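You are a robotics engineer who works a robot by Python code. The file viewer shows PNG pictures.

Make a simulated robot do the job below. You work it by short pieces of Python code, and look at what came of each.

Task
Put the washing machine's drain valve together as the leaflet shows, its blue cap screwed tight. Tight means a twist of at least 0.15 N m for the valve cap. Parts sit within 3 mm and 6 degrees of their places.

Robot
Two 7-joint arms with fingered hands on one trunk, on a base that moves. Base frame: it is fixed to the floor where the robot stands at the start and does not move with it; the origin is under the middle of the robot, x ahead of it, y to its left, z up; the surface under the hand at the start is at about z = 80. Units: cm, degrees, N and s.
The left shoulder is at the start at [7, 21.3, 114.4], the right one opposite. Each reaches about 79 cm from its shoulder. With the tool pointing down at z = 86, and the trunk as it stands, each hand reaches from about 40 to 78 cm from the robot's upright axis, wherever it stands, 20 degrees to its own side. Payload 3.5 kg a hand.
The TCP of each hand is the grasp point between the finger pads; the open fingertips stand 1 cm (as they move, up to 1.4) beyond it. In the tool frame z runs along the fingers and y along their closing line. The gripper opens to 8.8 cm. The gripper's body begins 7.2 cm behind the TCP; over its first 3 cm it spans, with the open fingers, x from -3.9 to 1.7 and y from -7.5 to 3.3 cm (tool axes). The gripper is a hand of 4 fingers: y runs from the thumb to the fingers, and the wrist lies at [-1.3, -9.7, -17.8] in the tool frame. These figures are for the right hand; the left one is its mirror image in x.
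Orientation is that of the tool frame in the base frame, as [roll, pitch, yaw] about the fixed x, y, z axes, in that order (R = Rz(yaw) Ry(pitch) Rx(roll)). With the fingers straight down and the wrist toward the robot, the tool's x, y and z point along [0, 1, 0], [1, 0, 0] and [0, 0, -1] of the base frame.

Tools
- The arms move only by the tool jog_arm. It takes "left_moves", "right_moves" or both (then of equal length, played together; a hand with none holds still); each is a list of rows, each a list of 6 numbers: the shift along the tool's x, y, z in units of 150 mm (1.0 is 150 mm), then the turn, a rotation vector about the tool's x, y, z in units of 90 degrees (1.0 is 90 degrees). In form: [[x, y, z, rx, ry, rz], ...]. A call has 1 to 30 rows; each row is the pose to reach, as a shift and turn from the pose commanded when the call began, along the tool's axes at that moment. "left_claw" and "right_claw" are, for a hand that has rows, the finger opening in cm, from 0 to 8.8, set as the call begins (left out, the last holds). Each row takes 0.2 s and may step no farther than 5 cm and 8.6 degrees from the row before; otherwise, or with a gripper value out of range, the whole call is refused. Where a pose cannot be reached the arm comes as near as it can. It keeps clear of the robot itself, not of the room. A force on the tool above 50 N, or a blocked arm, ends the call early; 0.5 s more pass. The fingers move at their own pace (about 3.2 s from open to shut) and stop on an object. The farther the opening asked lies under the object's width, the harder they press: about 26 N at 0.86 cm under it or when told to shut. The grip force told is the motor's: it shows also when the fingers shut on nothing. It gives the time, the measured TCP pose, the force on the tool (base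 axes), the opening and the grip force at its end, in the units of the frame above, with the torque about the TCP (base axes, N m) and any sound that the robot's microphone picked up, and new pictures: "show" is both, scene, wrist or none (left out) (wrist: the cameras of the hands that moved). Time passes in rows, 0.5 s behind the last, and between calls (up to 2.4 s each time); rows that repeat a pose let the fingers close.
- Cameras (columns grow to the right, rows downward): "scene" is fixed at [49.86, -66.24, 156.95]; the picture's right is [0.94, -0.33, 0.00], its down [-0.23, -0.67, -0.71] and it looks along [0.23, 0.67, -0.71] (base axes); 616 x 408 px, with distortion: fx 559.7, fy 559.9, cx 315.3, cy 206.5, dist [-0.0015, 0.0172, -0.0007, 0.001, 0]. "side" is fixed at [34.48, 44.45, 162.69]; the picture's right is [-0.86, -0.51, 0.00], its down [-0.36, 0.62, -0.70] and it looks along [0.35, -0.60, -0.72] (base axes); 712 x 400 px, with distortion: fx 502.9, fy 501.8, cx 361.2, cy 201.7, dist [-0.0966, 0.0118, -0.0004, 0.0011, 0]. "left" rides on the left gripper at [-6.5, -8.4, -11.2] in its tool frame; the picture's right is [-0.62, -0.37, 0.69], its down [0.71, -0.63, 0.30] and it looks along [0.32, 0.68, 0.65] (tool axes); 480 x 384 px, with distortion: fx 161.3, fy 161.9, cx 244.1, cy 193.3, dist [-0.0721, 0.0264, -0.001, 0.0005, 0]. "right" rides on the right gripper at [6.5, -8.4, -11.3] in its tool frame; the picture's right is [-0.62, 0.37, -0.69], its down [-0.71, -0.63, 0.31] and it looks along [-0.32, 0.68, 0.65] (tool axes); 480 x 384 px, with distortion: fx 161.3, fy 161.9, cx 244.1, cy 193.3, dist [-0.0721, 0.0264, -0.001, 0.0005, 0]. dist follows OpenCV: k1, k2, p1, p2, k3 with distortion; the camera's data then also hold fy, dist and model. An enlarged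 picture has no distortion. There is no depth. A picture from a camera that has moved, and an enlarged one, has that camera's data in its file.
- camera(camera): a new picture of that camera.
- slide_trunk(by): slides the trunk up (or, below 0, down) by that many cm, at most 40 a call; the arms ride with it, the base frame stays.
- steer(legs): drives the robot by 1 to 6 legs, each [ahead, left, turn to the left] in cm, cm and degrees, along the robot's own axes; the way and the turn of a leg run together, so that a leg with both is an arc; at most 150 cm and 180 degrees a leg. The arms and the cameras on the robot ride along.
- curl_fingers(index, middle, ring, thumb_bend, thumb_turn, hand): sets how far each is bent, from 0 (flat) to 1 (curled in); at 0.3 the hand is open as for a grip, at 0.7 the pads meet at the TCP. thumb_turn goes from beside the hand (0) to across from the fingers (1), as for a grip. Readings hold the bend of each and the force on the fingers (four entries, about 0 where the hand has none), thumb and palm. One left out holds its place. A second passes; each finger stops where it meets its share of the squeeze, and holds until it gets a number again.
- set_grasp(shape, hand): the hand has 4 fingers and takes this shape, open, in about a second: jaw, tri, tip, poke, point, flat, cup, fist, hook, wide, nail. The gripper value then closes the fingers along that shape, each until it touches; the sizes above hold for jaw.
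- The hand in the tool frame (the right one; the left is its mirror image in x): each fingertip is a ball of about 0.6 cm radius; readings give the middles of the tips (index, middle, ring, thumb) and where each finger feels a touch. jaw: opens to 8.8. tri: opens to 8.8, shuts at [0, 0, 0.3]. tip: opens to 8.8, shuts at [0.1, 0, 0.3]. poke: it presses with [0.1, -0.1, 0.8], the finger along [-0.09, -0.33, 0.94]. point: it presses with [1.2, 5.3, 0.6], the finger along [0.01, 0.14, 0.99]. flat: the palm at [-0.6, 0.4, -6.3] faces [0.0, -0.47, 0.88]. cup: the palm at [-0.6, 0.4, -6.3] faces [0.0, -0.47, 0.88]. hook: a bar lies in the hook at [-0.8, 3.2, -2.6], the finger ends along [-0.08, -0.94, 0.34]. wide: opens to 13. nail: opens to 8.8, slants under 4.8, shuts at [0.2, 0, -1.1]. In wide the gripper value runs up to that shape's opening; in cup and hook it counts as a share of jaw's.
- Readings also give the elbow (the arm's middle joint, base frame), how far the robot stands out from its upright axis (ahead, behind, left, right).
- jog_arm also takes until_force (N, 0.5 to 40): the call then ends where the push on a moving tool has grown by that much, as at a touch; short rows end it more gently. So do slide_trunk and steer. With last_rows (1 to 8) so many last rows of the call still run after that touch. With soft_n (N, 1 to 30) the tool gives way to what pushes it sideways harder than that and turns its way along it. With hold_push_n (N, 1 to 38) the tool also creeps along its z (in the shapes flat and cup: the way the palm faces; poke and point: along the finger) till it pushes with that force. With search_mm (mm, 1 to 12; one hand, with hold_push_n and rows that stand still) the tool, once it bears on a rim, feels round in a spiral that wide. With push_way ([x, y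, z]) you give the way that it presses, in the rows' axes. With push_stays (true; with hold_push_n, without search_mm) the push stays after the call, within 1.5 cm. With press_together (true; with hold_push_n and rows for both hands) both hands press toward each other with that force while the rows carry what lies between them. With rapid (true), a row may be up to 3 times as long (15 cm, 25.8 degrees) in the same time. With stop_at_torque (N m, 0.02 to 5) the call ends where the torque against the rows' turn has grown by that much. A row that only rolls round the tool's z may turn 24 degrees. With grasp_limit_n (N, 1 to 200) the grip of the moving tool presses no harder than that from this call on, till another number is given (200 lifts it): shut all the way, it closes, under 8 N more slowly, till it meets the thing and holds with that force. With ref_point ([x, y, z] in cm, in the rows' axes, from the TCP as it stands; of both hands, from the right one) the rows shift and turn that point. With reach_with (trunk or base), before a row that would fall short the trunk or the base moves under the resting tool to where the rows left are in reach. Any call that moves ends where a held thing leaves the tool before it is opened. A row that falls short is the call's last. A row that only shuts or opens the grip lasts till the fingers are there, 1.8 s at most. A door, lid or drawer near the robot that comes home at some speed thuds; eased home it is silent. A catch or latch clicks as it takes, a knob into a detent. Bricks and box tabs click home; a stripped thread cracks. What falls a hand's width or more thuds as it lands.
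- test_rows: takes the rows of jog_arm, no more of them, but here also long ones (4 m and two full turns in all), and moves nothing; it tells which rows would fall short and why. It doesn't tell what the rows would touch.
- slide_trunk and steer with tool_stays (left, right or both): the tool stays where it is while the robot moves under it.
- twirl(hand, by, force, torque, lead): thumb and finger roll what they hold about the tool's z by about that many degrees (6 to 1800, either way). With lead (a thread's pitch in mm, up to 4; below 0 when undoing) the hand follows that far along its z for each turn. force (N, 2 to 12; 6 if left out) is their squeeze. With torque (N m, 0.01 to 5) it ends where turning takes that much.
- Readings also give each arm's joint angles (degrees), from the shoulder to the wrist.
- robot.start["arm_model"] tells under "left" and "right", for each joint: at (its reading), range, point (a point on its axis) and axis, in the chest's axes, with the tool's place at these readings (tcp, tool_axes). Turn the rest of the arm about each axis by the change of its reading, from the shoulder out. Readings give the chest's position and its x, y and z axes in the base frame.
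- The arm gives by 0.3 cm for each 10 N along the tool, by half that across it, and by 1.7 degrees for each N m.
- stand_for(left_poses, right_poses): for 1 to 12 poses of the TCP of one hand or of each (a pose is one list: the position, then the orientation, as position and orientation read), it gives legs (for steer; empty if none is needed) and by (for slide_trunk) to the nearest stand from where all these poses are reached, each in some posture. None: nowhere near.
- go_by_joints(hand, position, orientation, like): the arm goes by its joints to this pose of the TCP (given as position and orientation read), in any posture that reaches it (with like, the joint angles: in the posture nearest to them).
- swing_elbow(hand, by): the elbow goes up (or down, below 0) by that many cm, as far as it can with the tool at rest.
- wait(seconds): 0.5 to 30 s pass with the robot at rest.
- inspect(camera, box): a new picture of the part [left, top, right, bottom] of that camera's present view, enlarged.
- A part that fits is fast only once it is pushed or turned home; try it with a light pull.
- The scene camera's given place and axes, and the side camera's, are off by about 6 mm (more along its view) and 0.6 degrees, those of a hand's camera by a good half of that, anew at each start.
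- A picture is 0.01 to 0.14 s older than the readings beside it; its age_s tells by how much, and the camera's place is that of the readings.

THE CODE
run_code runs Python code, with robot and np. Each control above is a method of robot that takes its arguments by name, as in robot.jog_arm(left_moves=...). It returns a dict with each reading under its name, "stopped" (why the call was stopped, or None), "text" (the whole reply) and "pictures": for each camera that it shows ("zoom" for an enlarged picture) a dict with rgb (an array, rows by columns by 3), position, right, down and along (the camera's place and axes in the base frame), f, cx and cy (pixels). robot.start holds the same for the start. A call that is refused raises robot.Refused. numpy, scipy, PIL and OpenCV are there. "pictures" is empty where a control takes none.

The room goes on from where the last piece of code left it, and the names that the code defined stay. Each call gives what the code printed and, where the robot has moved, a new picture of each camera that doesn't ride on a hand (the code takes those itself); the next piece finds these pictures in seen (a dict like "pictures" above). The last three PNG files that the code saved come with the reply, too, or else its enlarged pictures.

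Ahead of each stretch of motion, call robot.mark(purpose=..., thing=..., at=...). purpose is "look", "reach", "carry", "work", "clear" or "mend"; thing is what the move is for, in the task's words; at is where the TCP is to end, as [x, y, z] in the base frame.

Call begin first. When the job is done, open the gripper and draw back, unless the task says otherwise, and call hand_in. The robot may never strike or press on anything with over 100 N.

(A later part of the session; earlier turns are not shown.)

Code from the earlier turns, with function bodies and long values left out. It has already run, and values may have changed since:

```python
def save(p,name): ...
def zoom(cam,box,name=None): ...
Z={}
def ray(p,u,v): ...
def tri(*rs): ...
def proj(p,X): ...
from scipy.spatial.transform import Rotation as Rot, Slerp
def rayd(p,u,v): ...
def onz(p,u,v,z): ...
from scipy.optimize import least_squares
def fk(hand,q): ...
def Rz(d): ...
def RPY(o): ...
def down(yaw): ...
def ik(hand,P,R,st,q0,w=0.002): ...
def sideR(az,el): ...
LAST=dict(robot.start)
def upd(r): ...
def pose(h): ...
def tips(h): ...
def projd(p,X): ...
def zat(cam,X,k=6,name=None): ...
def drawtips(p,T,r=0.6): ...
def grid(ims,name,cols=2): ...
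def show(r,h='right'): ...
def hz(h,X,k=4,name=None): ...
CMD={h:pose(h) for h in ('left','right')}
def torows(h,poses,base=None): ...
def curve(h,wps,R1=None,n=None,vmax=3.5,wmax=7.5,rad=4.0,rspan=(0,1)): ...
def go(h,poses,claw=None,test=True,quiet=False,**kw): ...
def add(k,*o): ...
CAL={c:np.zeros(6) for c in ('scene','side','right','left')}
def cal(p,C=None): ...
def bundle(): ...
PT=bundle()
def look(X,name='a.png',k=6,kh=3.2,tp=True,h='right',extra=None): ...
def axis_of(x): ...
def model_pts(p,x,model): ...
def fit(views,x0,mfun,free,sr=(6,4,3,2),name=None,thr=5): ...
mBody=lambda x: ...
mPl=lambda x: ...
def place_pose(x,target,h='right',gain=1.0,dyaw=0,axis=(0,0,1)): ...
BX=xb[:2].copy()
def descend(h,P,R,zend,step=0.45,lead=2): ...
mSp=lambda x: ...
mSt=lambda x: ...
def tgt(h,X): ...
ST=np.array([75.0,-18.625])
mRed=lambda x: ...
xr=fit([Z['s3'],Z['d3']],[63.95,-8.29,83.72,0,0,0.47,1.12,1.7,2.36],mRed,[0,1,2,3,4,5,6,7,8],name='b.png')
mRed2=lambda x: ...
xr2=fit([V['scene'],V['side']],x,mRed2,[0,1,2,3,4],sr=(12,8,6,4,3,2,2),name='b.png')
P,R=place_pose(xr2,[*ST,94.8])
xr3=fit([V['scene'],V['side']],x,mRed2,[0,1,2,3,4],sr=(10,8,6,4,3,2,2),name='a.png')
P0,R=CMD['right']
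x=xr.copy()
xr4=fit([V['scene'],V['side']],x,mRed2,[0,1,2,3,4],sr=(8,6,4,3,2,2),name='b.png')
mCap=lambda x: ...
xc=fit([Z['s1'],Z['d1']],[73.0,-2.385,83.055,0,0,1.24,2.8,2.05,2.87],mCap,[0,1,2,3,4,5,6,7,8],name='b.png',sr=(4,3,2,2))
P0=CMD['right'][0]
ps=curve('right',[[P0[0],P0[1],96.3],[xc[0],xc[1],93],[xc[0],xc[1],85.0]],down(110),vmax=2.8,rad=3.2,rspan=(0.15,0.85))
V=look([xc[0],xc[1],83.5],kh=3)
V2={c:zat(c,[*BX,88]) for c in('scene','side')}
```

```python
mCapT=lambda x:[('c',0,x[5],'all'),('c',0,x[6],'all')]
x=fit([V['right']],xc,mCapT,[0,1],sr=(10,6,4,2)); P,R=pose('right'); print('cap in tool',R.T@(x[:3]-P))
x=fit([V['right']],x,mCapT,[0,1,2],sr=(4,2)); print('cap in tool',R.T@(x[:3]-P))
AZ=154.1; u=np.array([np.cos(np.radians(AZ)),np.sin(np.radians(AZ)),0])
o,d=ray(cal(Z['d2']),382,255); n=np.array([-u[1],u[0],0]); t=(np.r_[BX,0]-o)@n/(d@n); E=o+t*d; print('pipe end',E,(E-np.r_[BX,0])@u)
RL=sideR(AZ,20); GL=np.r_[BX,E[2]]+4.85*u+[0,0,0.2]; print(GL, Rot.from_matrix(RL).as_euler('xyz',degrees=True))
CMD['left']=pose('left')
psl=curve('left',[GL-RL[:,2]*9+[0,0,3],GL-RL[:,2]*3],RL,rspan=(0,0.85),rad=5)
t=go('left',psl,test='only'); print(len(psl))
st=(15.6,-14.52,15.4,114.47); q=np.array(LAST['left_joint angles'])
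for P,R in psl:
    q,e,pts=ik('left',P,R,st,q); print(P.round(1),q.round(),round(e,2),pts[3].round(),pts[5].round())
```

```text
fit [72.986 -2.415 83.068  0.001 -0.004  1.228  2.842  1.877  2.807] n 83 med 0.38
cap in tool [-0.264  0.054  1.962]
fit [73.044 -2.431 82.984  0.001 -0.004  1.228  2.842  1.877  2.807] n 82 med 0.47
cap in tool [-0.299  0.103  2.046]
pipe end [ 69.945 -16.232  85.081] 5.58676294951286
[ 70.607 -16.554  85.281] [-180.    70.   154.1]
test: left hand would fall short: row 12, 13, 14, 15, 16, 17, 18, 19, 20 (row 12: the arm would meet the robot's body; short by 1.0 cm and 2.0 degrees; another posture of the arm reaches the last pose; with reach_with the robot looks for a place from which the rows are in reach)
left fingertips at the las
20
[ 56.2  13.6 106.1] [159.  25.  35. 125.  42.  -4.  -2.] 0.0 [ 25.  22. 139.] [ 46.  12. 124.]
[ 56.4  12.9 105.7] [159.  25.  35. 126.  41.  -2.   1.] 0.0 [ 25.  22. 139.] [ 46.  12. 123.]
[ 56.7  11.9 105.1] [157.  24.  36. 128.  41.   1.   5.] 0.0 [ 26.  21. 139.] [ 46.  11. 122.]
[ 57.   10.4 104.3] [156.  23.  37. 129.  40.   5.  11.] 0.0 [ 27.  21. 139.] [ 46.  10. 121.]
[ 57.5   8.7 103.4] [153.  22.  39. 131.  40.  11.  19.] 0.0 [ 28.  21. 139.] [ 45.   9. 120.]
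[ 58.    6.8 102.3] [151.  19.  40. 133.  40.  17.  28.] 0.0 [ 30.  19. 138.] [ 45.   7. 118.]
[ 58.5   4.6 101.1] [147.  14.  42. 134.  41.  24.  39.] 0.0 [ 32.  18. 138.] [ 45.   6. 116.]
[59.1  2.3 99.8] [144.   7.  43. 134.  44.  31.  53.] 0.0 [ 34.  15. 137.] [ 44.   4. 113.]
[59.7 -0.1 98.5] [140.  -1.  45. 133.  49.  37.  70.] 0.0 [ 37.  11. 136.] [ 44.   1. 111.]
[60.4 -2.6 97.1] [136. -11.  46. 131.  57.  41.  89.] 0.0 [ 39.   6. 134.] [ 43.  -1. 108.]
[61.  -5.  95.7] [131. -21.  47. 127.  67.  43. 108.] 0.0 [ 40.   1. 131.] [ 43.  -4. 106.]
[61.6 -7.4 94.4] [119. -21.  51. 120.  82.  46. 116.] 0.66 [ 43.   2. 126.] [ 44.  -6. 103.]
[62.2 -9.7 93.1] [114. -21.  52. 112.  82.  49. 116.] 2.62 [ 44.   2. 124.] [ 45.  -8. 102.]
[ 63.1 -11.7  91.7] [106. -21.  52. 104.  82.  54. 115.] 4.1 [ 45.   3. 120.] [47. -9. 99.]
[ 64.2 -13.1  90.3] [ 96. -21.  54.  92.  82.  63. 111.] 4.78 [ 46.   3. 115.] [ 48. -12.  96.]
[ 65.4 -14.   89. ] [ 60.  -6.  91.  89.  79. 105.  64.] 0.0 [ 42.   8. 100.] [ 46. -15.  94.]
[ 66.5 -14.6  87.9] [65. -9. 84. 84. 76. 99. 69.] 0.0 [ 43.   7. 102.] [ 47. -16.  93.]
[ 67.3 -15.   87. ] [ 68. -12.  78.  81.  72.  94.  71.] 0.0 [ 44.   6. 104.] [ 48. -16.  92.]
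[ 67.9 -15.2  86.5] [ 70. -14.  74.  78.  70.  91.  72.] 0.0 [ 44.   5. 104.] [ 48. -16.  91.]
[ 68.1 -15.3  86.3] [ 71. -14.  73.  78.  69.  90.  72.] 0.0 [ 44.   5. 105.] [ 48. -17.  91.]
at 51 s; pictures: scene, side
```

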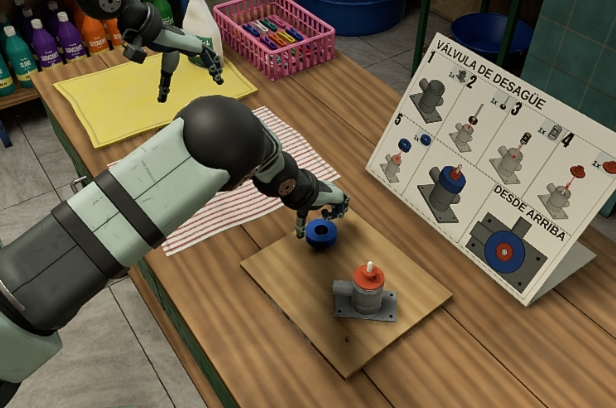

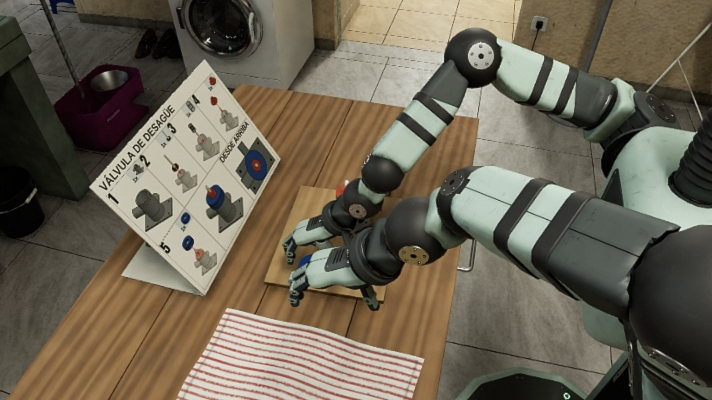

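```python
P0,R=CMD['right']
ps=curve('right',[P0+R@np.array([-0.23,0.03,2.58])],n=4)
r=go('right',ps,claw=6.7,test=False,quiet=True); print(LAST['right_position'],LAST['right_wrist_force'],LAST['right_finger forces'])
r=go('right',[CMD['right']]*2,claw=0,test=False,grasp_limit_n=15)
V=look([xc[0],xc[1],83],kh=3,tp=False)
xc1=fit([V['right'],V['scene']],xc,mCapT,[0,1,2,3,4],sr=(10,6,4,2),name='b.png'); P,R=pose('right'); print('cap in tool',R.T@(xc1[:3]-P))
```

```text
[72.94, -2.54, 82.35] [-0.4, -0.3, 0.1] [0.0, 0.1, 0.1, 0.0, 0.1, 0.1]
stopped: None | t 54.3
   right_position [72.94, -2.53, 82.35]
   right_orientation [-179.8, 0.1, 110.1]
   right_wrist_force [-0.5, -0.4, 0.6]
   right_mean force [0.02, -0.05, -0.04]
   right_wrist_torque [0.0, 0.0, -0.02]
   right_gripper_width 4.87
   right_grasp_force 15.0
   right_bend [0.5, 0.51, 0.99, 0.47, 0.99]
   right_finger forces [7.2, 6.8, 0.0, 0.0, 13.7, 0.0]
   right_fingertips [[0.81, 2.77, 0.23], [-0.74, 2.83, 0.24], [-2.13, -0.55, -5.0], [-0.02, -3.55, 0.19]]
   right_touch [[0.72, 2.47, 0.34], [-0.59, 2.44, 0.27], None, [0.08, -3.15, 0.18]]
   right_joint angles [108.7, -0.1, 37.3, 84.2, 33.5, 13.4, -7.9]
  * right joints allow a turn about the tool's z of [50.0, -100.0]
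fit [72.631 -2.443 83.16  -0.007 -0.013  1.228  2.842  1.877  2.807] n 125 med 0.76
cap in tool [ 0.186 -0.263 -0.809]
at 54 s; pictures: scene, side, a.png, b.png
```

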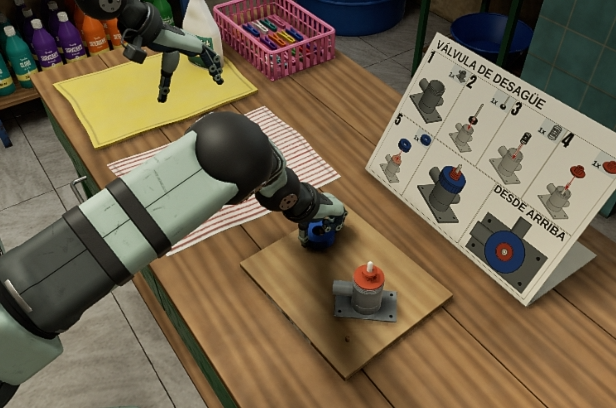

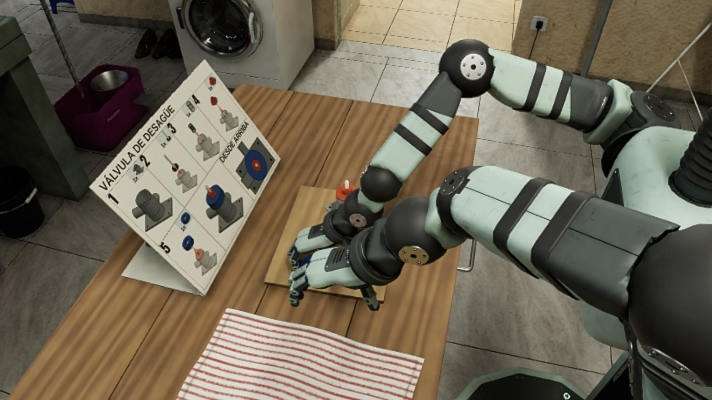

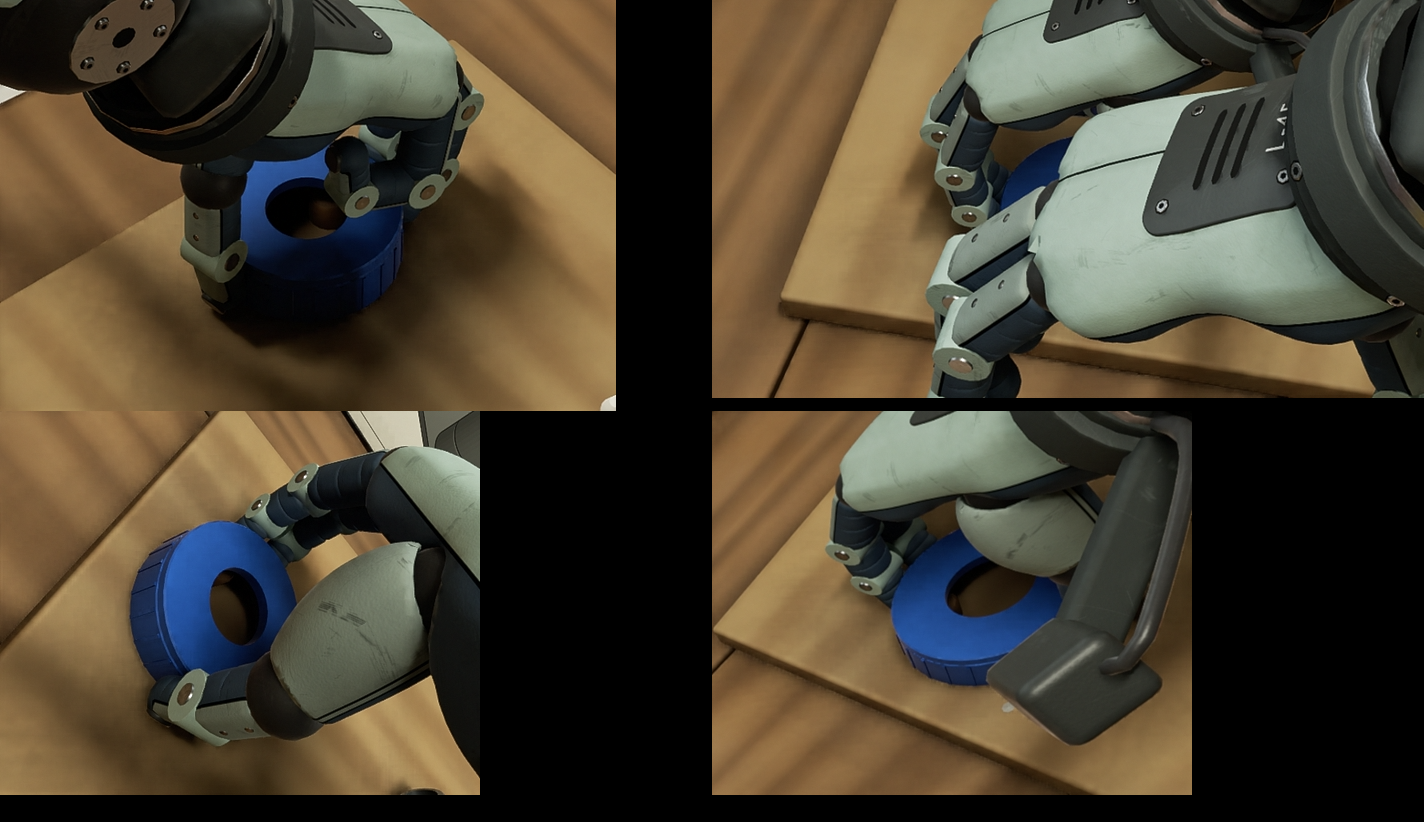

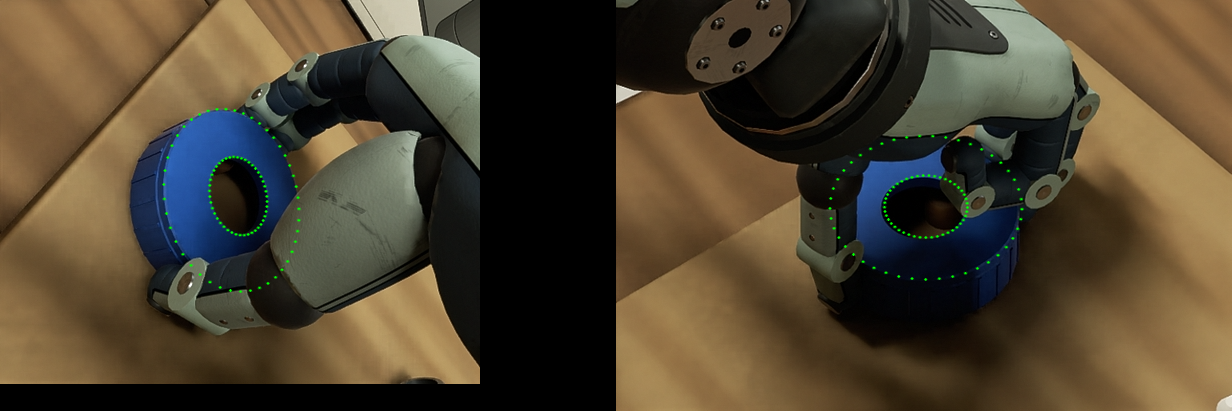

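```python
RC=np.array([75.0,-18.655])
xg=xc1.copy(); P,R=pose('right'); xg[:3]=P+R@np.array([0.06,-0.32,-0.72]); xg[3:5]=0
Pr,Rr=place_pose(xg,[*RC,94.9],dyaw=90); print(Pr)
P0=CMD['right'][0]
def both(psl,psr): return dict(left_moves=torows('left',psl),right_moves=torows('right',psr))
N=28
psr=curve('right',[[P0[0],P0[1],89],Pr+[-0.6,5,1.2],Pr],Rr,rspan=(0.1,0.97),n=22,rad=4.5); psr+=[psr[-1]]*(N-len(psr))
print(robot.test_rows(right_moves=torows('right',psr))['text'][:400])
PRE=GL-RL[:,2]*3.5
for wp,rs in [([60,12,92],0.5),([66,10,92],0.6),([68,8,95],0.7),([64,5,92],0.7),([70,4,95],0.8)]:
    psl=curve('left',[wp,GL-RL[:,2]*7.5+[1,2,1],PRE],RL,rspan=(0,rs),rad=8,n=N)
    try: print(wp,robot.test_rows(**both(psl,psr))['text'][:330])
    except Exception as e: print(wp,e)
```

```text
[ 75.129 -18.416  94.249]
every row is in reach
right fingertips at the last pose, as now bent (base frame): [[73.4, -16.0, 93.9], [74.8, -15.5, 93.9], [77.3, -18.2, 99.4], [76.3, -21.6, 94.0]]
[60, 12, 92] every row is in reach
left fingertips at the last pose, as now bent (base frame): [[70.1, -10.9, 87.0], [69.8, -10.6, 85.6], [69.1, -10.3, 84.4], [65.5, -19.7, 86.5]]
right fingertips at the last pose, as now bent (base frame): [[73.4, -16.0, 93.9], [74.8, -15.5, 93.9], [77.3, -18.2, 99.4], [76.3, -21.6, 94.0]]
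[66, 10, 92] every row is in reach
left fingertips at the last pose, as now bent (base frame): [[70.1, -10.9, 87.0], [69.8, -10.6, 85.6], [69.1, -10.3, 84.4], [65.5, -19.7, 86.5]]
right fingertips at the last pose, as now bent (base frame): [[73.4, -16.0, 93.9], [74.8, -15.5, 93.9], [77.3, -18.2, 99.4], [76.3, -21.6, 94.0]]
[68, 8, 95] every row is in reach
left fingertips at the last pose, as now bent (base frame): [[70.1, -10.9, 87.0], [69.8, -10.6, 85.6], [69.1, -10.3, 84.4], [65.5, -19.7, 86.5]]
right fingertips at the last pose, as now bent (base frame): [[73.4, -16.0, 93.9], [74.8, -15.5, 93.9], [77.3, -18.2, 99.4], [76.3, -21.6, 94.0]]
[64, 5, 92] left hand would fall short: row 17, 18, 19, 20, 21, 22, 23, 24, 25, 26, 27, 28 (row 17: the arm would meet the robot's body; short by 1.4 cm and 4.0 degrees; another posture of the arm reaches the last pose; with reach_with the robot looks for a place from which the rows are in reach)
left fingertips at the last pose, as now ben
[70, 4, 95] every row is in reach
left fingertips at the last pose, as now bent (base frame): [[70.1, -10.9, 87.0], [69.8, -10.6, 85.6], [69.1, -10.3, 84.4], [65.5, -19.7, 86.5]]
right fingertips at the last pose, as now bent (base frame): [[73.4, -16.0, 93.9], [74.8, -15.5, 93.9], [77.3, -18.2, 99.4], [76.3, -21.6, 94.0]]
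at 54 s; pictures: scene, side
```

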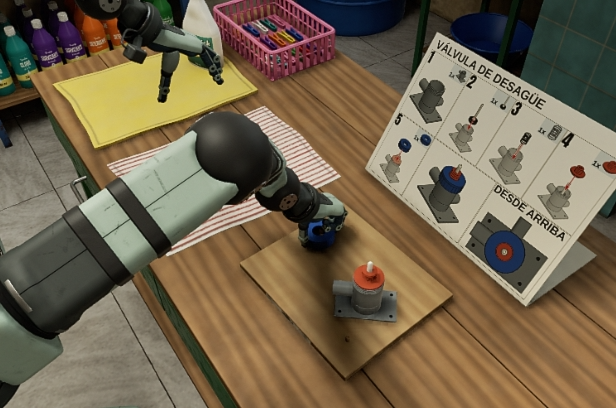

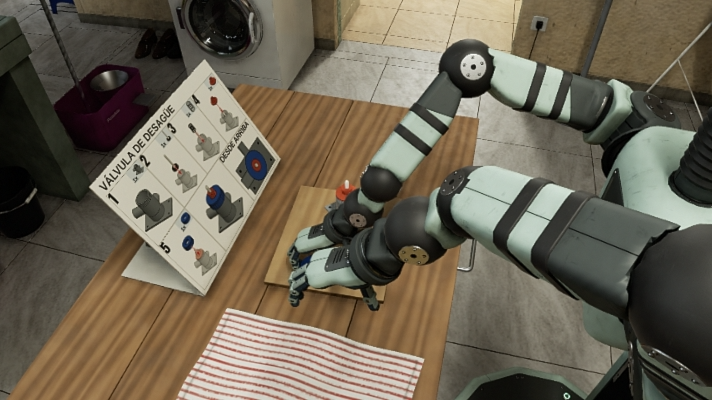

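```python
def spheres(h,P,R,op=5):
    s=1 if h=='right' else -1; o=op/2+0.6
    L=[(6.5,-8.4,-11.3,1.5),(6.9,-9.2,-12,2.0),(6.5,-10.5,-14.5,1.5),(4,-8.5,-14,1.5),(-1.3,-9.7,-17.8,4.3),(-1.3,-13,-22.2,4.3),(-1.3,-6,-13,4.0),(-1,-2,-9.5,3.2),(-1,1,-7.5,3.0),(0.5,-4,-6,1.8),(0,-o-0.8,-2.5,1.0),(0,-o,0.2,0.75),(0.6,o,0.3,0.7),(-0.9,o,0.3,0.7),(1,o+1.2,-2.8,1),(-2.8,o+1,-2.8,1)]
    if h=='left': L.append((-2.3,o,0,0.7))
    L=np.array(L); C=L[:,:3]*[s,1,1]; return P+C@R.T,L[:,3]
def gap(a,b):
    D=np.linalg.norm(a[0][:,None]-b[0][None],axis=2)-a[1][:,None]-b[1][None]; i=np.unravel_index(D.argmin(),D.shape); return round(float(D.min()),1),tuple(map(int,i))
valve=(np.array([np.r_[BX,85.08]+u*k for k in (3,4,4.9)]+[[*BX,z] for z in (83,85,87)]+[[*BX,91.3]]),np.array([1.15,1.15,1.3,2.5,2.5,2.7,0.6]))
psl=curve('left',[[63,11,93],GL-RL[:,2]*8.5+[0.5,1,1],PRE],RL,rspan=(0,0.6),rad=8,n=N)
print(robot.test_rows(**both(psl,psr))['text'][:100])
for a,b in zip(psl,psr):
    A=spheres('left',*a);B=spheres('right',*b); print(a[0].round(1),b[0].round(1),gap(A,B),gap(A,valve),(A[0][:,2]-A[1]).min().round(1))
A=spheres('left',GL,RL,1.8)
print([(y,gap(A,spheres('right',np.r_[BX,88.1],down(y),5.3))) for y in range(20,221,10)])
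```

```text
every row is in reach
left fingertips at the last pose, as now bent (base frame): [[70.1, -10.9, 87.
[ 56.2  13.8 106.1] [73.1 -2.6 82.6] (14.5, (12, 2)) (36.6, (12, 2)) 105.1
[ 56.4  13.7 105.7] [73.1 -2.6 83. ] (14.1, (12, 2)) (36.3, (12, 2)) 104.7
[ 56.8  13.6 105.1] [73.1 -2.6 83.6] (13.4, (12, 2)) (35.9, (12, 2)) 104.0
[ 57.2  13.4 104.2] [73.1 -2.6 84.5] (12.6, (12, 1)) (35.3, (12, 2)) 103.1
[ 57.8  13.2 103.2] [73.1 -2.6 85.5] (12.1, (11, 1)) (34.6, (12, 2)) 102.0
[ 58.4  12.9 101.9] [73.1 -2.7 86.7] (11.6, (11, 1)) (33.8, (12, 2)) 100.7
[ 59.1  12.6 100.5] [73.2 -3.1 88. ] (12.0, (11, 1)) (32.5, (11, 2)) 99.3
[59.9 12.3 99. ] [73.3 -3.9 89.2] (13.1, (1, 2)) (31.0, (11, 2)) 97.7
[60.7 11.7 97.4] [73.4 -4.9 90.2] (13.6, (1, 1)) (29.4, (11, 2)) 96.0
[61.5 10.8 95.8] [73.6 -6.2 91.1] (14.3, (1, 1)) (27.5, (11, 2)) 94.3
[62.2  9.4 94.4] [73.8 -7.6 92. ] (15.5, (1, 1)) (25.4, (11, 2)) 92.6
[62.7  7.7 93.2] [73.9 -8.9 92.8] (15.3, (12, 14)) (23.1, (11, 2)) 91.2
[63.1  5.7 92.3] [ 74.1 -10.3  93.5] (14.6, (11, 14)) (20.8, (11, 2)) 90.1
[63.3  3.6 91.8] [ 74.3 -11.6  94.2] (13.9, (11, 14)) (18.5, (11, 2)) 89.4
[63.4  1.4 91.4] [ 74.5 -13.   94.7] (13.3, (11, 14)) (16.4, (11, 2)) 88.7
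[63.5 -0.8 91. ] [ 74.6 -14.2  94.9] (12.7, (11, 14)) (14.3, (11, 2)) 88.2
[63.6 -2.9 90.7] [ 74.8 -15.4  94.9] (12.2, (11, 14)) (12.5, (11, 2)) 87.8
[63.6 -5.  90.4] [ 74.9 -16.4  94.7] (11.7, (11, 12)) (10.9, (11, 2)) 87.5
[63.8 -7.  90. ] [ 75.  -17.3  94.5] (11.1, (11, 12)) (9.4, (11, 2)) 87.1
[64.  -8.8 89.6] [ 75.1 -17.9  94.4] (10.6, (11, 12)) (8.1, (11, 2)) 86.7
[ 64.3 -10.5  89.2] [ 75.1 -18.3  94.3] (10.1, (12, 12)) (7.0, (11, 2)) 86.3
[ 64.7 -11.9  88.7] [ 75.1 -18.4  94.2] (9.2, (12, 12)) (6.0, (11, 2)) 85.8
[ 65.3 -13.1  88.2] [ 75.1 -18.4  94.2] (8.4, (12, 12)) (5.1, (11, 2)) 85.3
[ 66.1 -13.8  87.6] [ 75.1 -18.4  94.2] (7.9, (12, 12)) (4.1, (11, 2)) 84.8
[ 66.7 -14.4  87.1] [ 75.1 -18.4  94.2] (7.6, (12, 12)) (3.4, (11, 2)) 84.3
[ 67.2 -14.8  86.8] [ 75.1 -18.4  94.2] (7.4, (12, 12)) (2.9, (11, 2)) 83.9
[ 67.5 -15.   86.6] [ 75.1 -18.4  94.2] (7.3, (12, 12)) (2.6, (11, 2)) 83.7
[ 67.6 -15.1  86.5] [ 75.1 -18.4  94.2] (7.3, (12, 12)) (2.5, (11, 2)) 83.6
[(20, (1.6, (12, 11))), (30, (1.3, (12, 11))), (40, (1.1, (12, 11))), (50, (1.1, (12, 11))), (60, (1.3, (12, 11))), (70, (1.6, (12, 11))), (80, (1.7, (11, 11))), (90, (1.7, (11, 11))), (100, (1.9, (11, 11))), (110, (2.2, (11, 11))), (120, (2.6, (11, 11))), (130, (2.7, (1, 1))), (140, (2.7, (1, 1))), (150, (3.4, (12, 12))), (160, (2.9, (12, 12))), (170, (2.4, (12, 12))), (180, (2.0, (12, 12))), (190, (1.6, (12, 12))), (200, (1.2, (12, 12))), (210, (1.1, (12, 12))), (220, (1.1, (12, 12)))]
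at 54 s; pictures: scene, side
```

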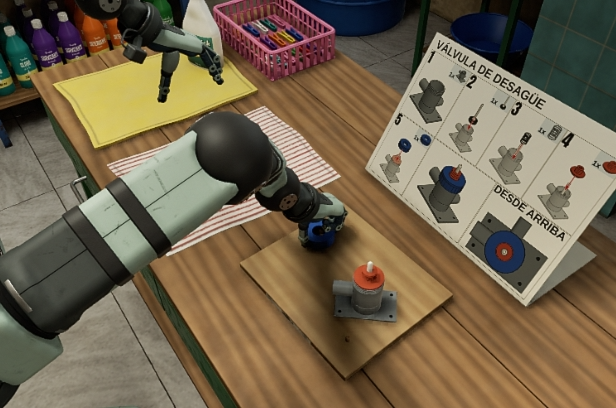

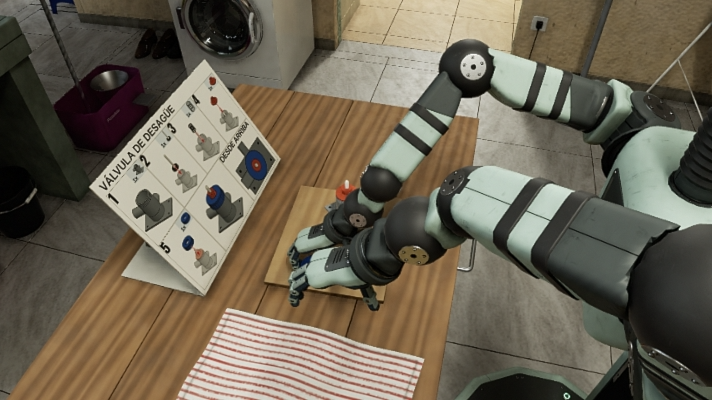

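```python
robot.mark(purpose='carry',thing='blue cap onto the valve body',at=[float(Pr[0]),float(Pr[1]),88.6])
r=robot.jog_arm(**both(psl,psr),left_claw=4.0); show(r,'right'); show(r,'left')
CMD['left']=psl[-1]; CMD['right']=psr[-1]; print(LAST['left_elbow'],LAST['right_elbow'],LAST['chest position'])
V=look([73,-17.7,89],k=5,kh=2.6,h='left',extra=2.4)
```

```text
stopped: None | t 61.0
   right_position [75.16, -18.41, 94.24]
   right_orientation [-180.0, -0.5, -160.1]
   right_wrist_force [-0.2, 0.9, -1.0]
   right_wrist_torque [-0.01, 0.03, -0.02]
   right_gripper_width 4.83
   right_grasp_force 14.6
   right_bend [0.49, 0.5, 1.0, 0.47, 1.0]
   right_finger forces [6.7, 7.4, 0.1, 0.0, 13.9, 0.0]
   right_fingertips [[0.81, 2.77, 0.23], [-0.74, 2.83, 0.24], [-2.09, -0.34, -5.46], [0.07, -3.37, 0.16]]
   right_touch [[0.78, 2.47, 0.29], [-0.62, 2.51, 0.34], None, [0.03, -3.12, 0.23]]
   right_joint angles [118.9, 24.4, 18.9, 67.8, -15.5, -61.5, -90.9]
  * left joints allow a turn about the tool's z of [50.0, -70.0]
  * right joints allow a turn about the tool's z of [190.0, -60.0]
stopped: None | t 61.0
   left_position [67.64, -15.02, 86.42]
   left_orientation [179.4, 69.6, 153.4]
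   left_wrist_force [0.1, -0.3, -0.9]
   left_wrist_torque [0.04, 0.02, 0.01]
   left_gripper_width 3.94
   left_grasp_force 0.1
   left_bend [0.52, 0.52, 0.52, 0.53, 1.0]
   left_finger forces [0.0, 0.0, 0.0, 0.1, 0.1, 0.0]
   left_fingertips [[-0.48, 2.55, 0.31], [0.94, 2.59, 0.29], [2.31, 2.6, 0.01], [-0.01, -2.73, 0.35]]
   left_joint angles [69.1, -9.3, 76.0, 84.4, 56.4, 94.0, 56.7]
  * left joints allow a turn about the tool's z of [50.0, -70.0]
  * right joints allow a turn about the tool's z of [190.0, -60.0]
[44.13, 7.65, 103.44] [54.99, -37.46, 125.26] [15.77, -14.6, 114.36]
at 61 s; pictures: scene, side, a.png
```

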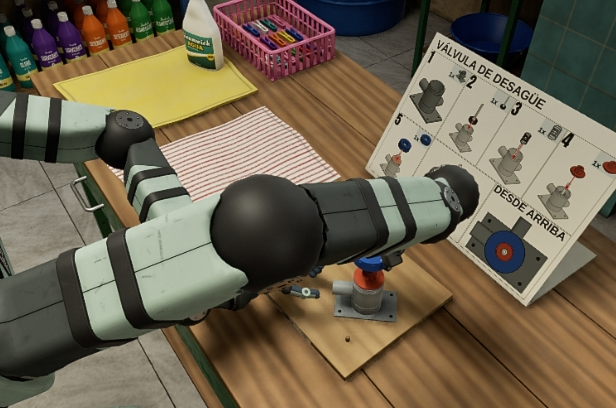

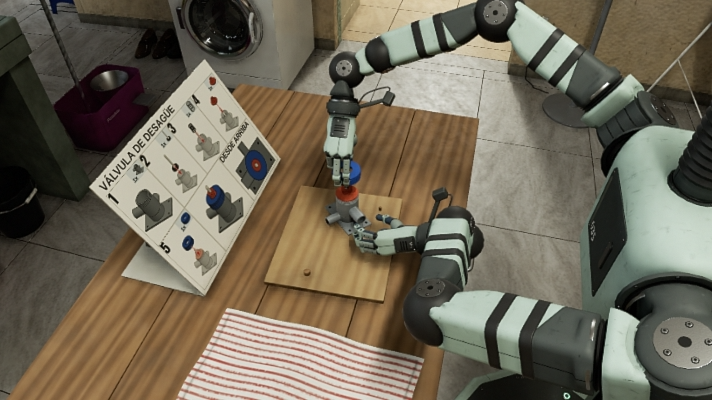

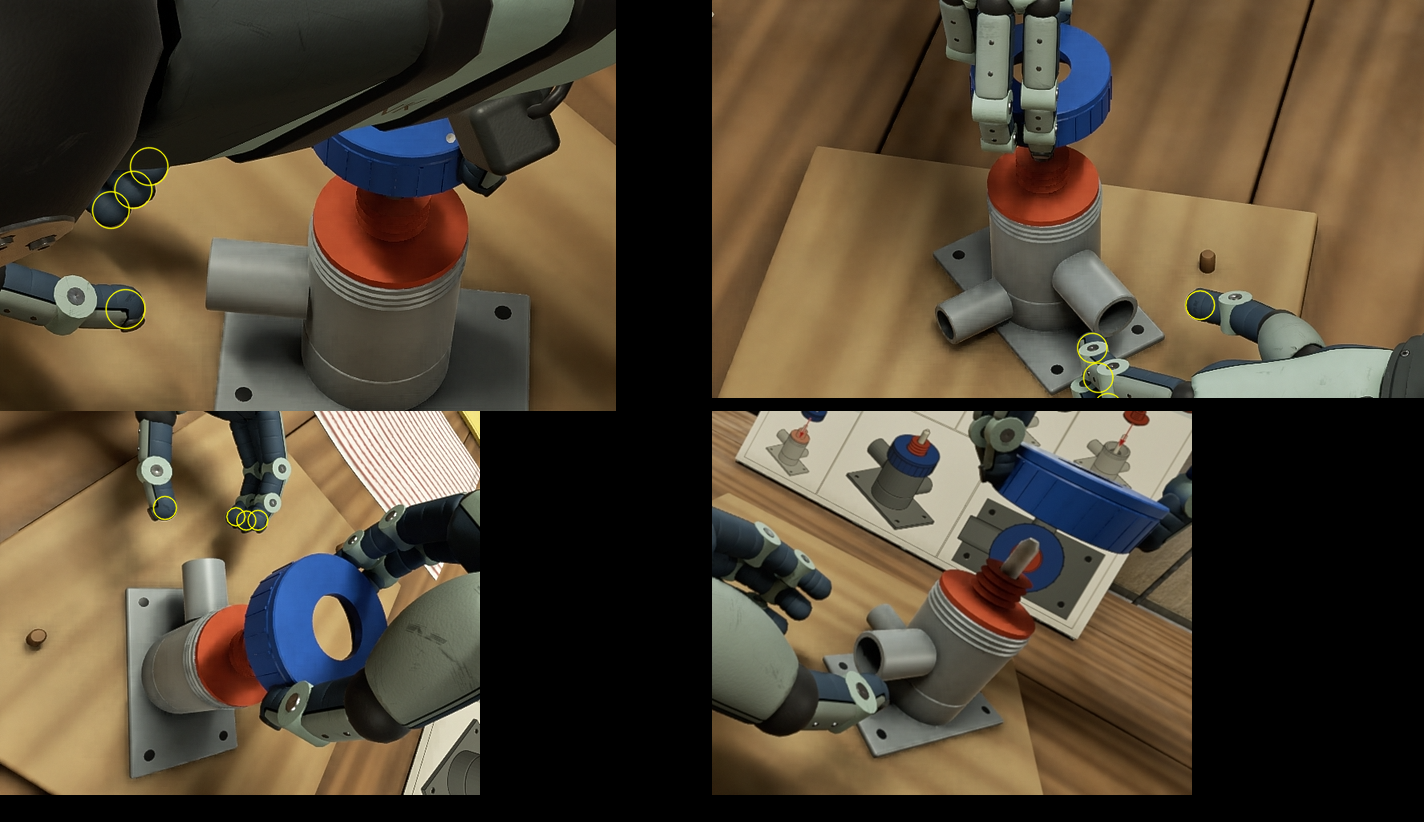

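```python
def refine_cam(v,pts=None,parts=(),sr=(6,4,3,2)):
    """a view with its own camera correction, fitted to known points and part outlines"""
    key='tmp%d'%len(CAL); CAL[key]=CAL[v['cam']].copy(); c0=CAL[key].copy(); w=dict(v); w['cam']=key
    if pts:
        f=lambda c:np.r_[np.concatenate([proj(cal(w,{key:c}),X)-uv for X,uv in pts])/1.5,(c-c0)/0.6]
        s=least_squares(f,c0); CAL[key]=s.x; print('pnp',s.x,s.fun.round(1))
    return w
HP=[PT['h1'],PT['h2'],PT['h3'],PT['h4']]; off=np.r_[BX,0]-np.r_[np.mean(HP,0)[:2],0]; HP=[h+off for h in HP]
Lw=refine_cam(V['left'],[(HP[0],(169.5,323)),(HP[1],(131,255)),(HP[3],(273,298.5)),(np.array([75.0,-18.63,91.86]),(323,129)),(E,(156.5,244))])
Rw=refine_cam(V['right'],[(HP[0],(143.5,191.5)),(HP[3],(149.5,344.5)),(HP[2],(223.5,324.5)),(PT['peg']+off,(39,225))])
x=xc.copy(); x[:5]=[*RC,94.9,0,0]; x[7]=2.03; x[8]=2.85
mCap2=lambda x:[('c',0,x[5],'all'),('c',0,x[6],'all'),('c',-x[7],x[8],'front'),('l',-0.3,-1.8,x[8],6)]
xc2=fit([V['scene'],V['side'],Rw,Lw],x,mCap2,[0,1,2,3,4],sr=(12,8,6,4,3,2,2),name='a.png')
xc2=fit([V['scene'],V['side'],Rw,Lw],xc2,mCap2,[0,1,2,3,4,7],sr=(4,3,2,2),name='a.png')
x=fit([V['scene'],V['side']],xc2,mCap2,[0,1,2,3,4],sr=(4,3,2,2))
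x=fit([Rw,Lw],xr4,mRed2,[0,1,2],sr=(4,3,2,2),name='b.png')
```

```text
pnp [-0.622  0.452  0.442 -0.169  0.022  0.156] [ 0.2 -0.1  0.2 -0.2  0.3  0.1 -0.1  0.3 -0.5 -0.1 -1.   0.8  0.7 -0.3  0.   0.3]
pnp [ 0.096 -0.166 -0.356  0.087  0.128  0.075] [ 0.2  0.   0.  -0.2 -0.   0.  -0.2  0.1  0.1 -0.2  0.1  0.2  0.1  0. ]
fit [ 74.979 -18.634  94.987   0.018   0.006   1.228   2.842   2.03    2.85 ] n 266 med 0.75
fit [ 74.986 -18.627  95.02   -0.003  -0.      1.228   2.842   1.833   2.85 ] n 332 med 0.66
fit [ 74.978 -18.635  95.05   -0.013  -0.004   1.228   2.842   1.833   2.85 ] n 134 med 0.48
fit [ 75.013 -18.641  90.078   0.005  -0.003   0.466   1.134   1.624   2.374] n 172 med 0.5
at 61 s; pictures: a.png, b.png
```

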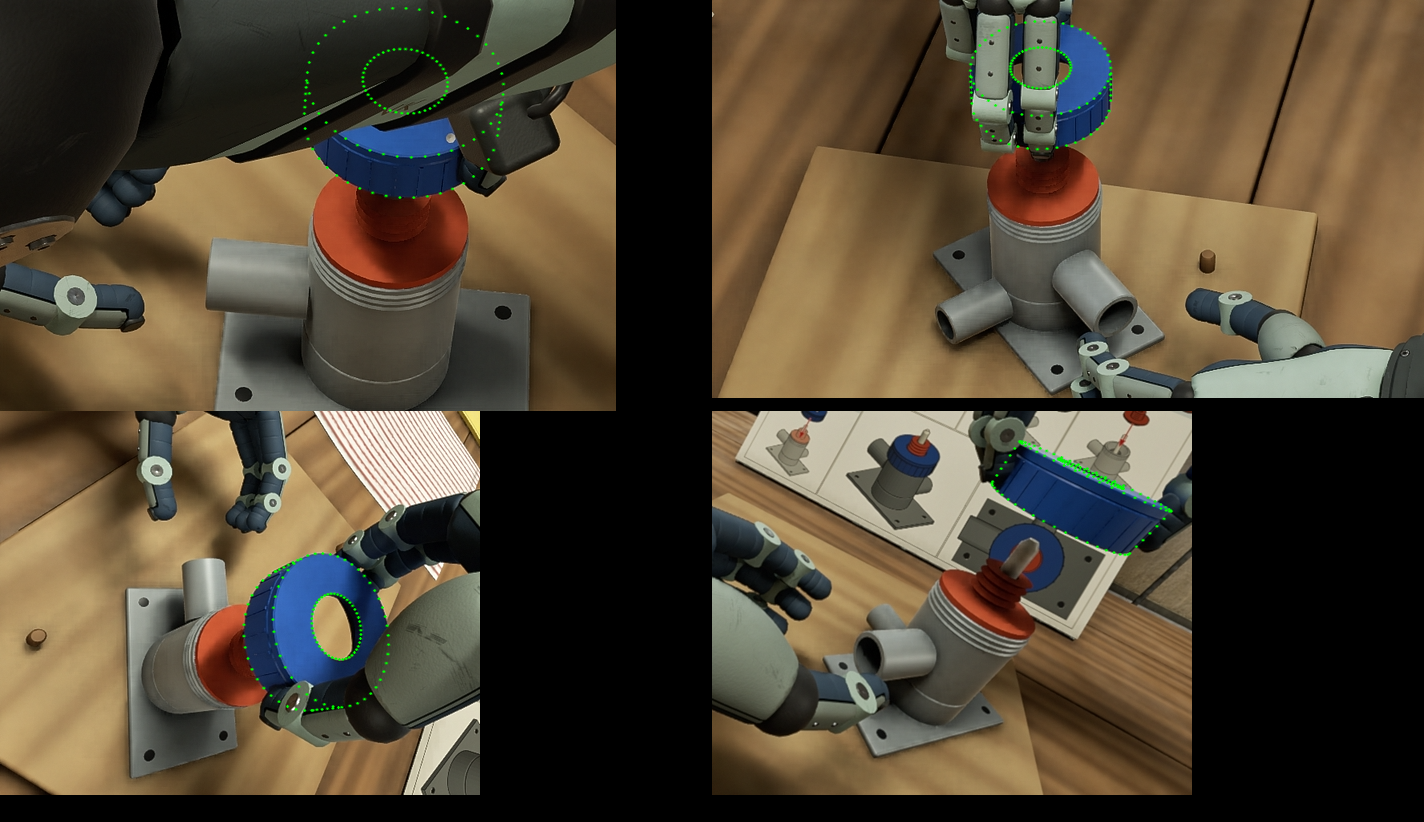

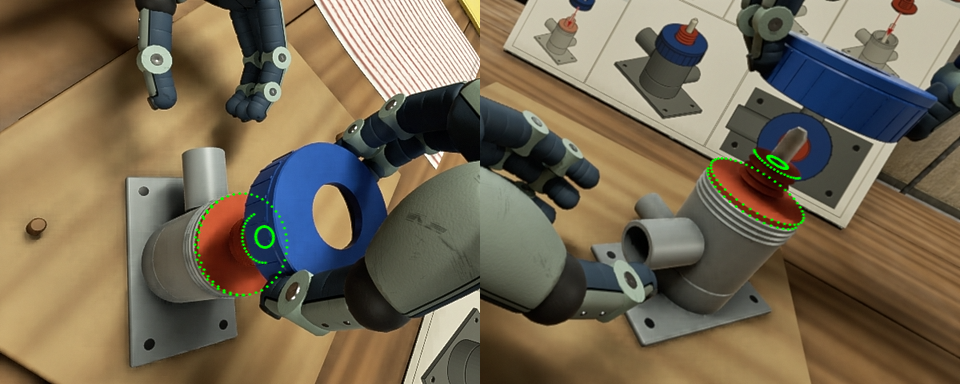

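```python
CAL['left']=CAL[Lw['cam']].copy()
GL2=GL+0.10*RL[:,1]+[0,0,0.03]
robot.mark(purpose='reach',thing='big pipe of the valve body, to hold the body',at=[float(v) for v in GL2])
psl=curve('left',[GL2],n=6); psr=curve('right',[CMD['right'][0]+[0,-0.02,-4.0]],n=6)
print(robot.test_rows(**both(psl,psr))['text'])
r=robot.jog_arm(**both(psl,psr),left_claw=3.2); show(r,'left'); print(LAST['right_position'],LAST['right_wrist_force'])
CMD['left']=psl[-1]; CMD['right']=psr[-1]
P,R=pose('left'); print('pipe in left tool',R.T@(np.r_[BX,85.08]+4.55*u-P))
V=look([73,-17.7,87],k=6,kh=2.8,h='left',extra=2.4)
```

```text
every row is in reach
left fingertips at the last pose, as now bent (base frame): [[72.2, -14.3, 85.8], [71.7, -14.1, 84.4], [71.1, -13.8, 83.2], [69.7, -19.0, 85.3]]
right fingertips at the last pose, as now bent (base frame): [[73.4, -16.0, 89.9], [74.8, -15.5, 89.9], [77.2, -17.9, 95.7], [76.2, -21.5, 90.0]]
stopped: None | t 62.5
   left_position [70.62, -16.4, 85.37]
   left_orientation [179.4, 69.6, 153.4]
   left_wrist_force [0.4, 0.2, 0.0]
   left_wrist_torque [0.0, 0.01, 0.01]
   left_gripper_width 3.17
   left_grasp_force 0.1
   left_bend [0.55, 0.56, 0.55, 0.56, 1.0]
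   left_finger forces [0.1, 0.0, 0.0, 0.0, 0.1, 0.1]
   left_fingertips [[-0.5, 2.28, 0.34], [0.87, 2.25, 0.26], [2.3, 2.25, -0.01], [0.08, -2.32, 0.33]]
   left_joint angles [74.0, -16.4, 67.8, 73.2, 52.7, 83.8, 60.9]
  * left joints allow a turn about the tool's z of [40.0, -260.0]
  * right joints allow a turn about the tool's z of [190.0, -60.0]
[74.97, -18.38, 90.07] [0.2, 0.8, 0.1]
pipe in left tool [ 0.147 -0.144  0.435]
at 63 s; pictures: scene, side, a.png
```

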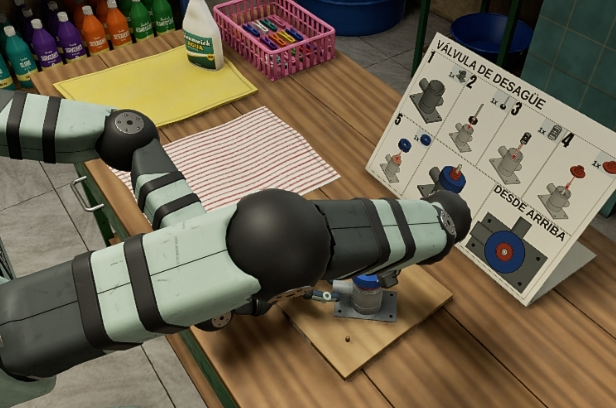

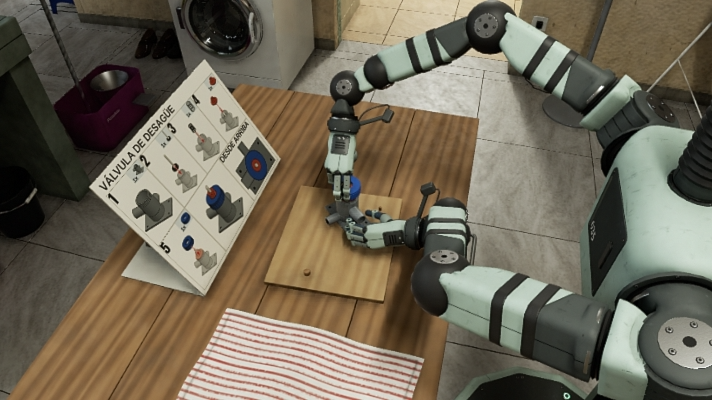

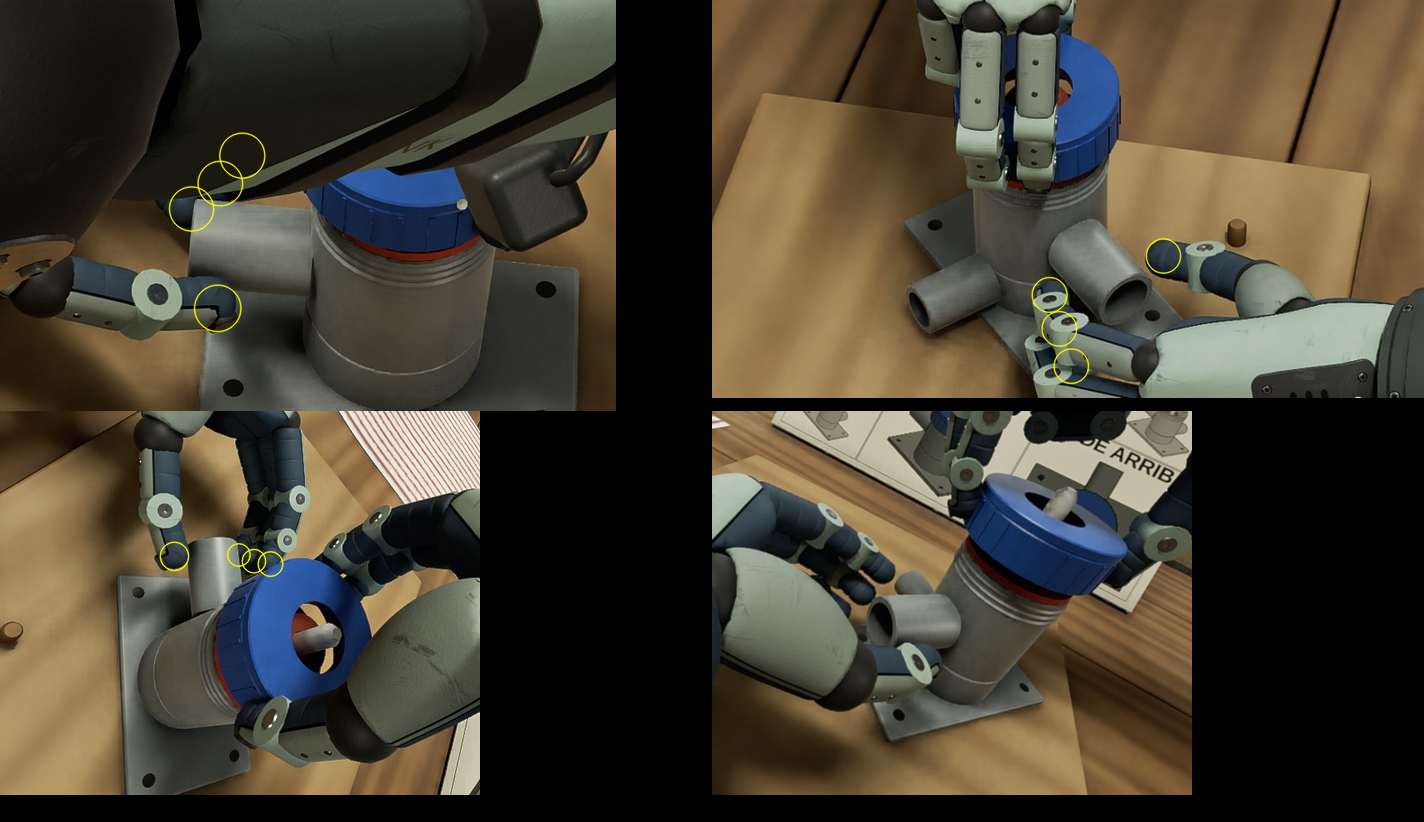

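```python
Lw=refine_cam(V['left'],[(HP[0],(187.5,304)),(HP[3],(313,277)),(np.array([75.0,-18.63,91.86]),(358,79)),(E,(169,209.5))])
Rw=refine_cam(V['right'],[(HP[0],(138.5,181.5)),(HP[3],(148.5,369)),(HP[2],(234.5,345)),(PT['peg']+off,(13,219)),(np.array([75.0,-18.63,91.86]),(337,222))])
x=xc2.copy(); x[2]-=4.05
xc3=fit([V['scene'],V['side'],Rw,Lw],x,mCap2,[0,1,2,3,4],sr=(8,6,4,3,2,2),name='a.png')
x=fit([V['scene'],V['side']],xc3,mCap2,[0,1,2,3,4],sr=(4,3,2,2))
P,R=pose('right'); print(R.T@(xc3[:3]-P))
```

```text
pnp [-0.649  0.697  0.23   0.312 -0.136  0.056] [ 0.3 -0.8 -0.5 -0.2  0.5 -0.3 -0.4  1.2 -0.   0.4 -0.4  0.8 -0.3 -0.2]
pnp [ 0.147 -0.073 -0.345  0.158  0.131  0.012] [-0.  -0.1  0.2  0.2 -0.  -0.2 -0.  -0.  -0.1  0.1  0.2 -0.1  0.1  0.3  0.1 -0.1]
fit [ 74.93  -18.567  90.958  -0.017  -0.006   1.228   2.842   1.833   2.85 ] n 341 med 0.49
fit [ 74.923 -18.554  90.95   -0.004  -0.012   1.228   2.842   1.833   2.85 ] n 119 med 0.47
[ 0.109 -0.162 -0.887]
at 63 s; pictures: a.png
```

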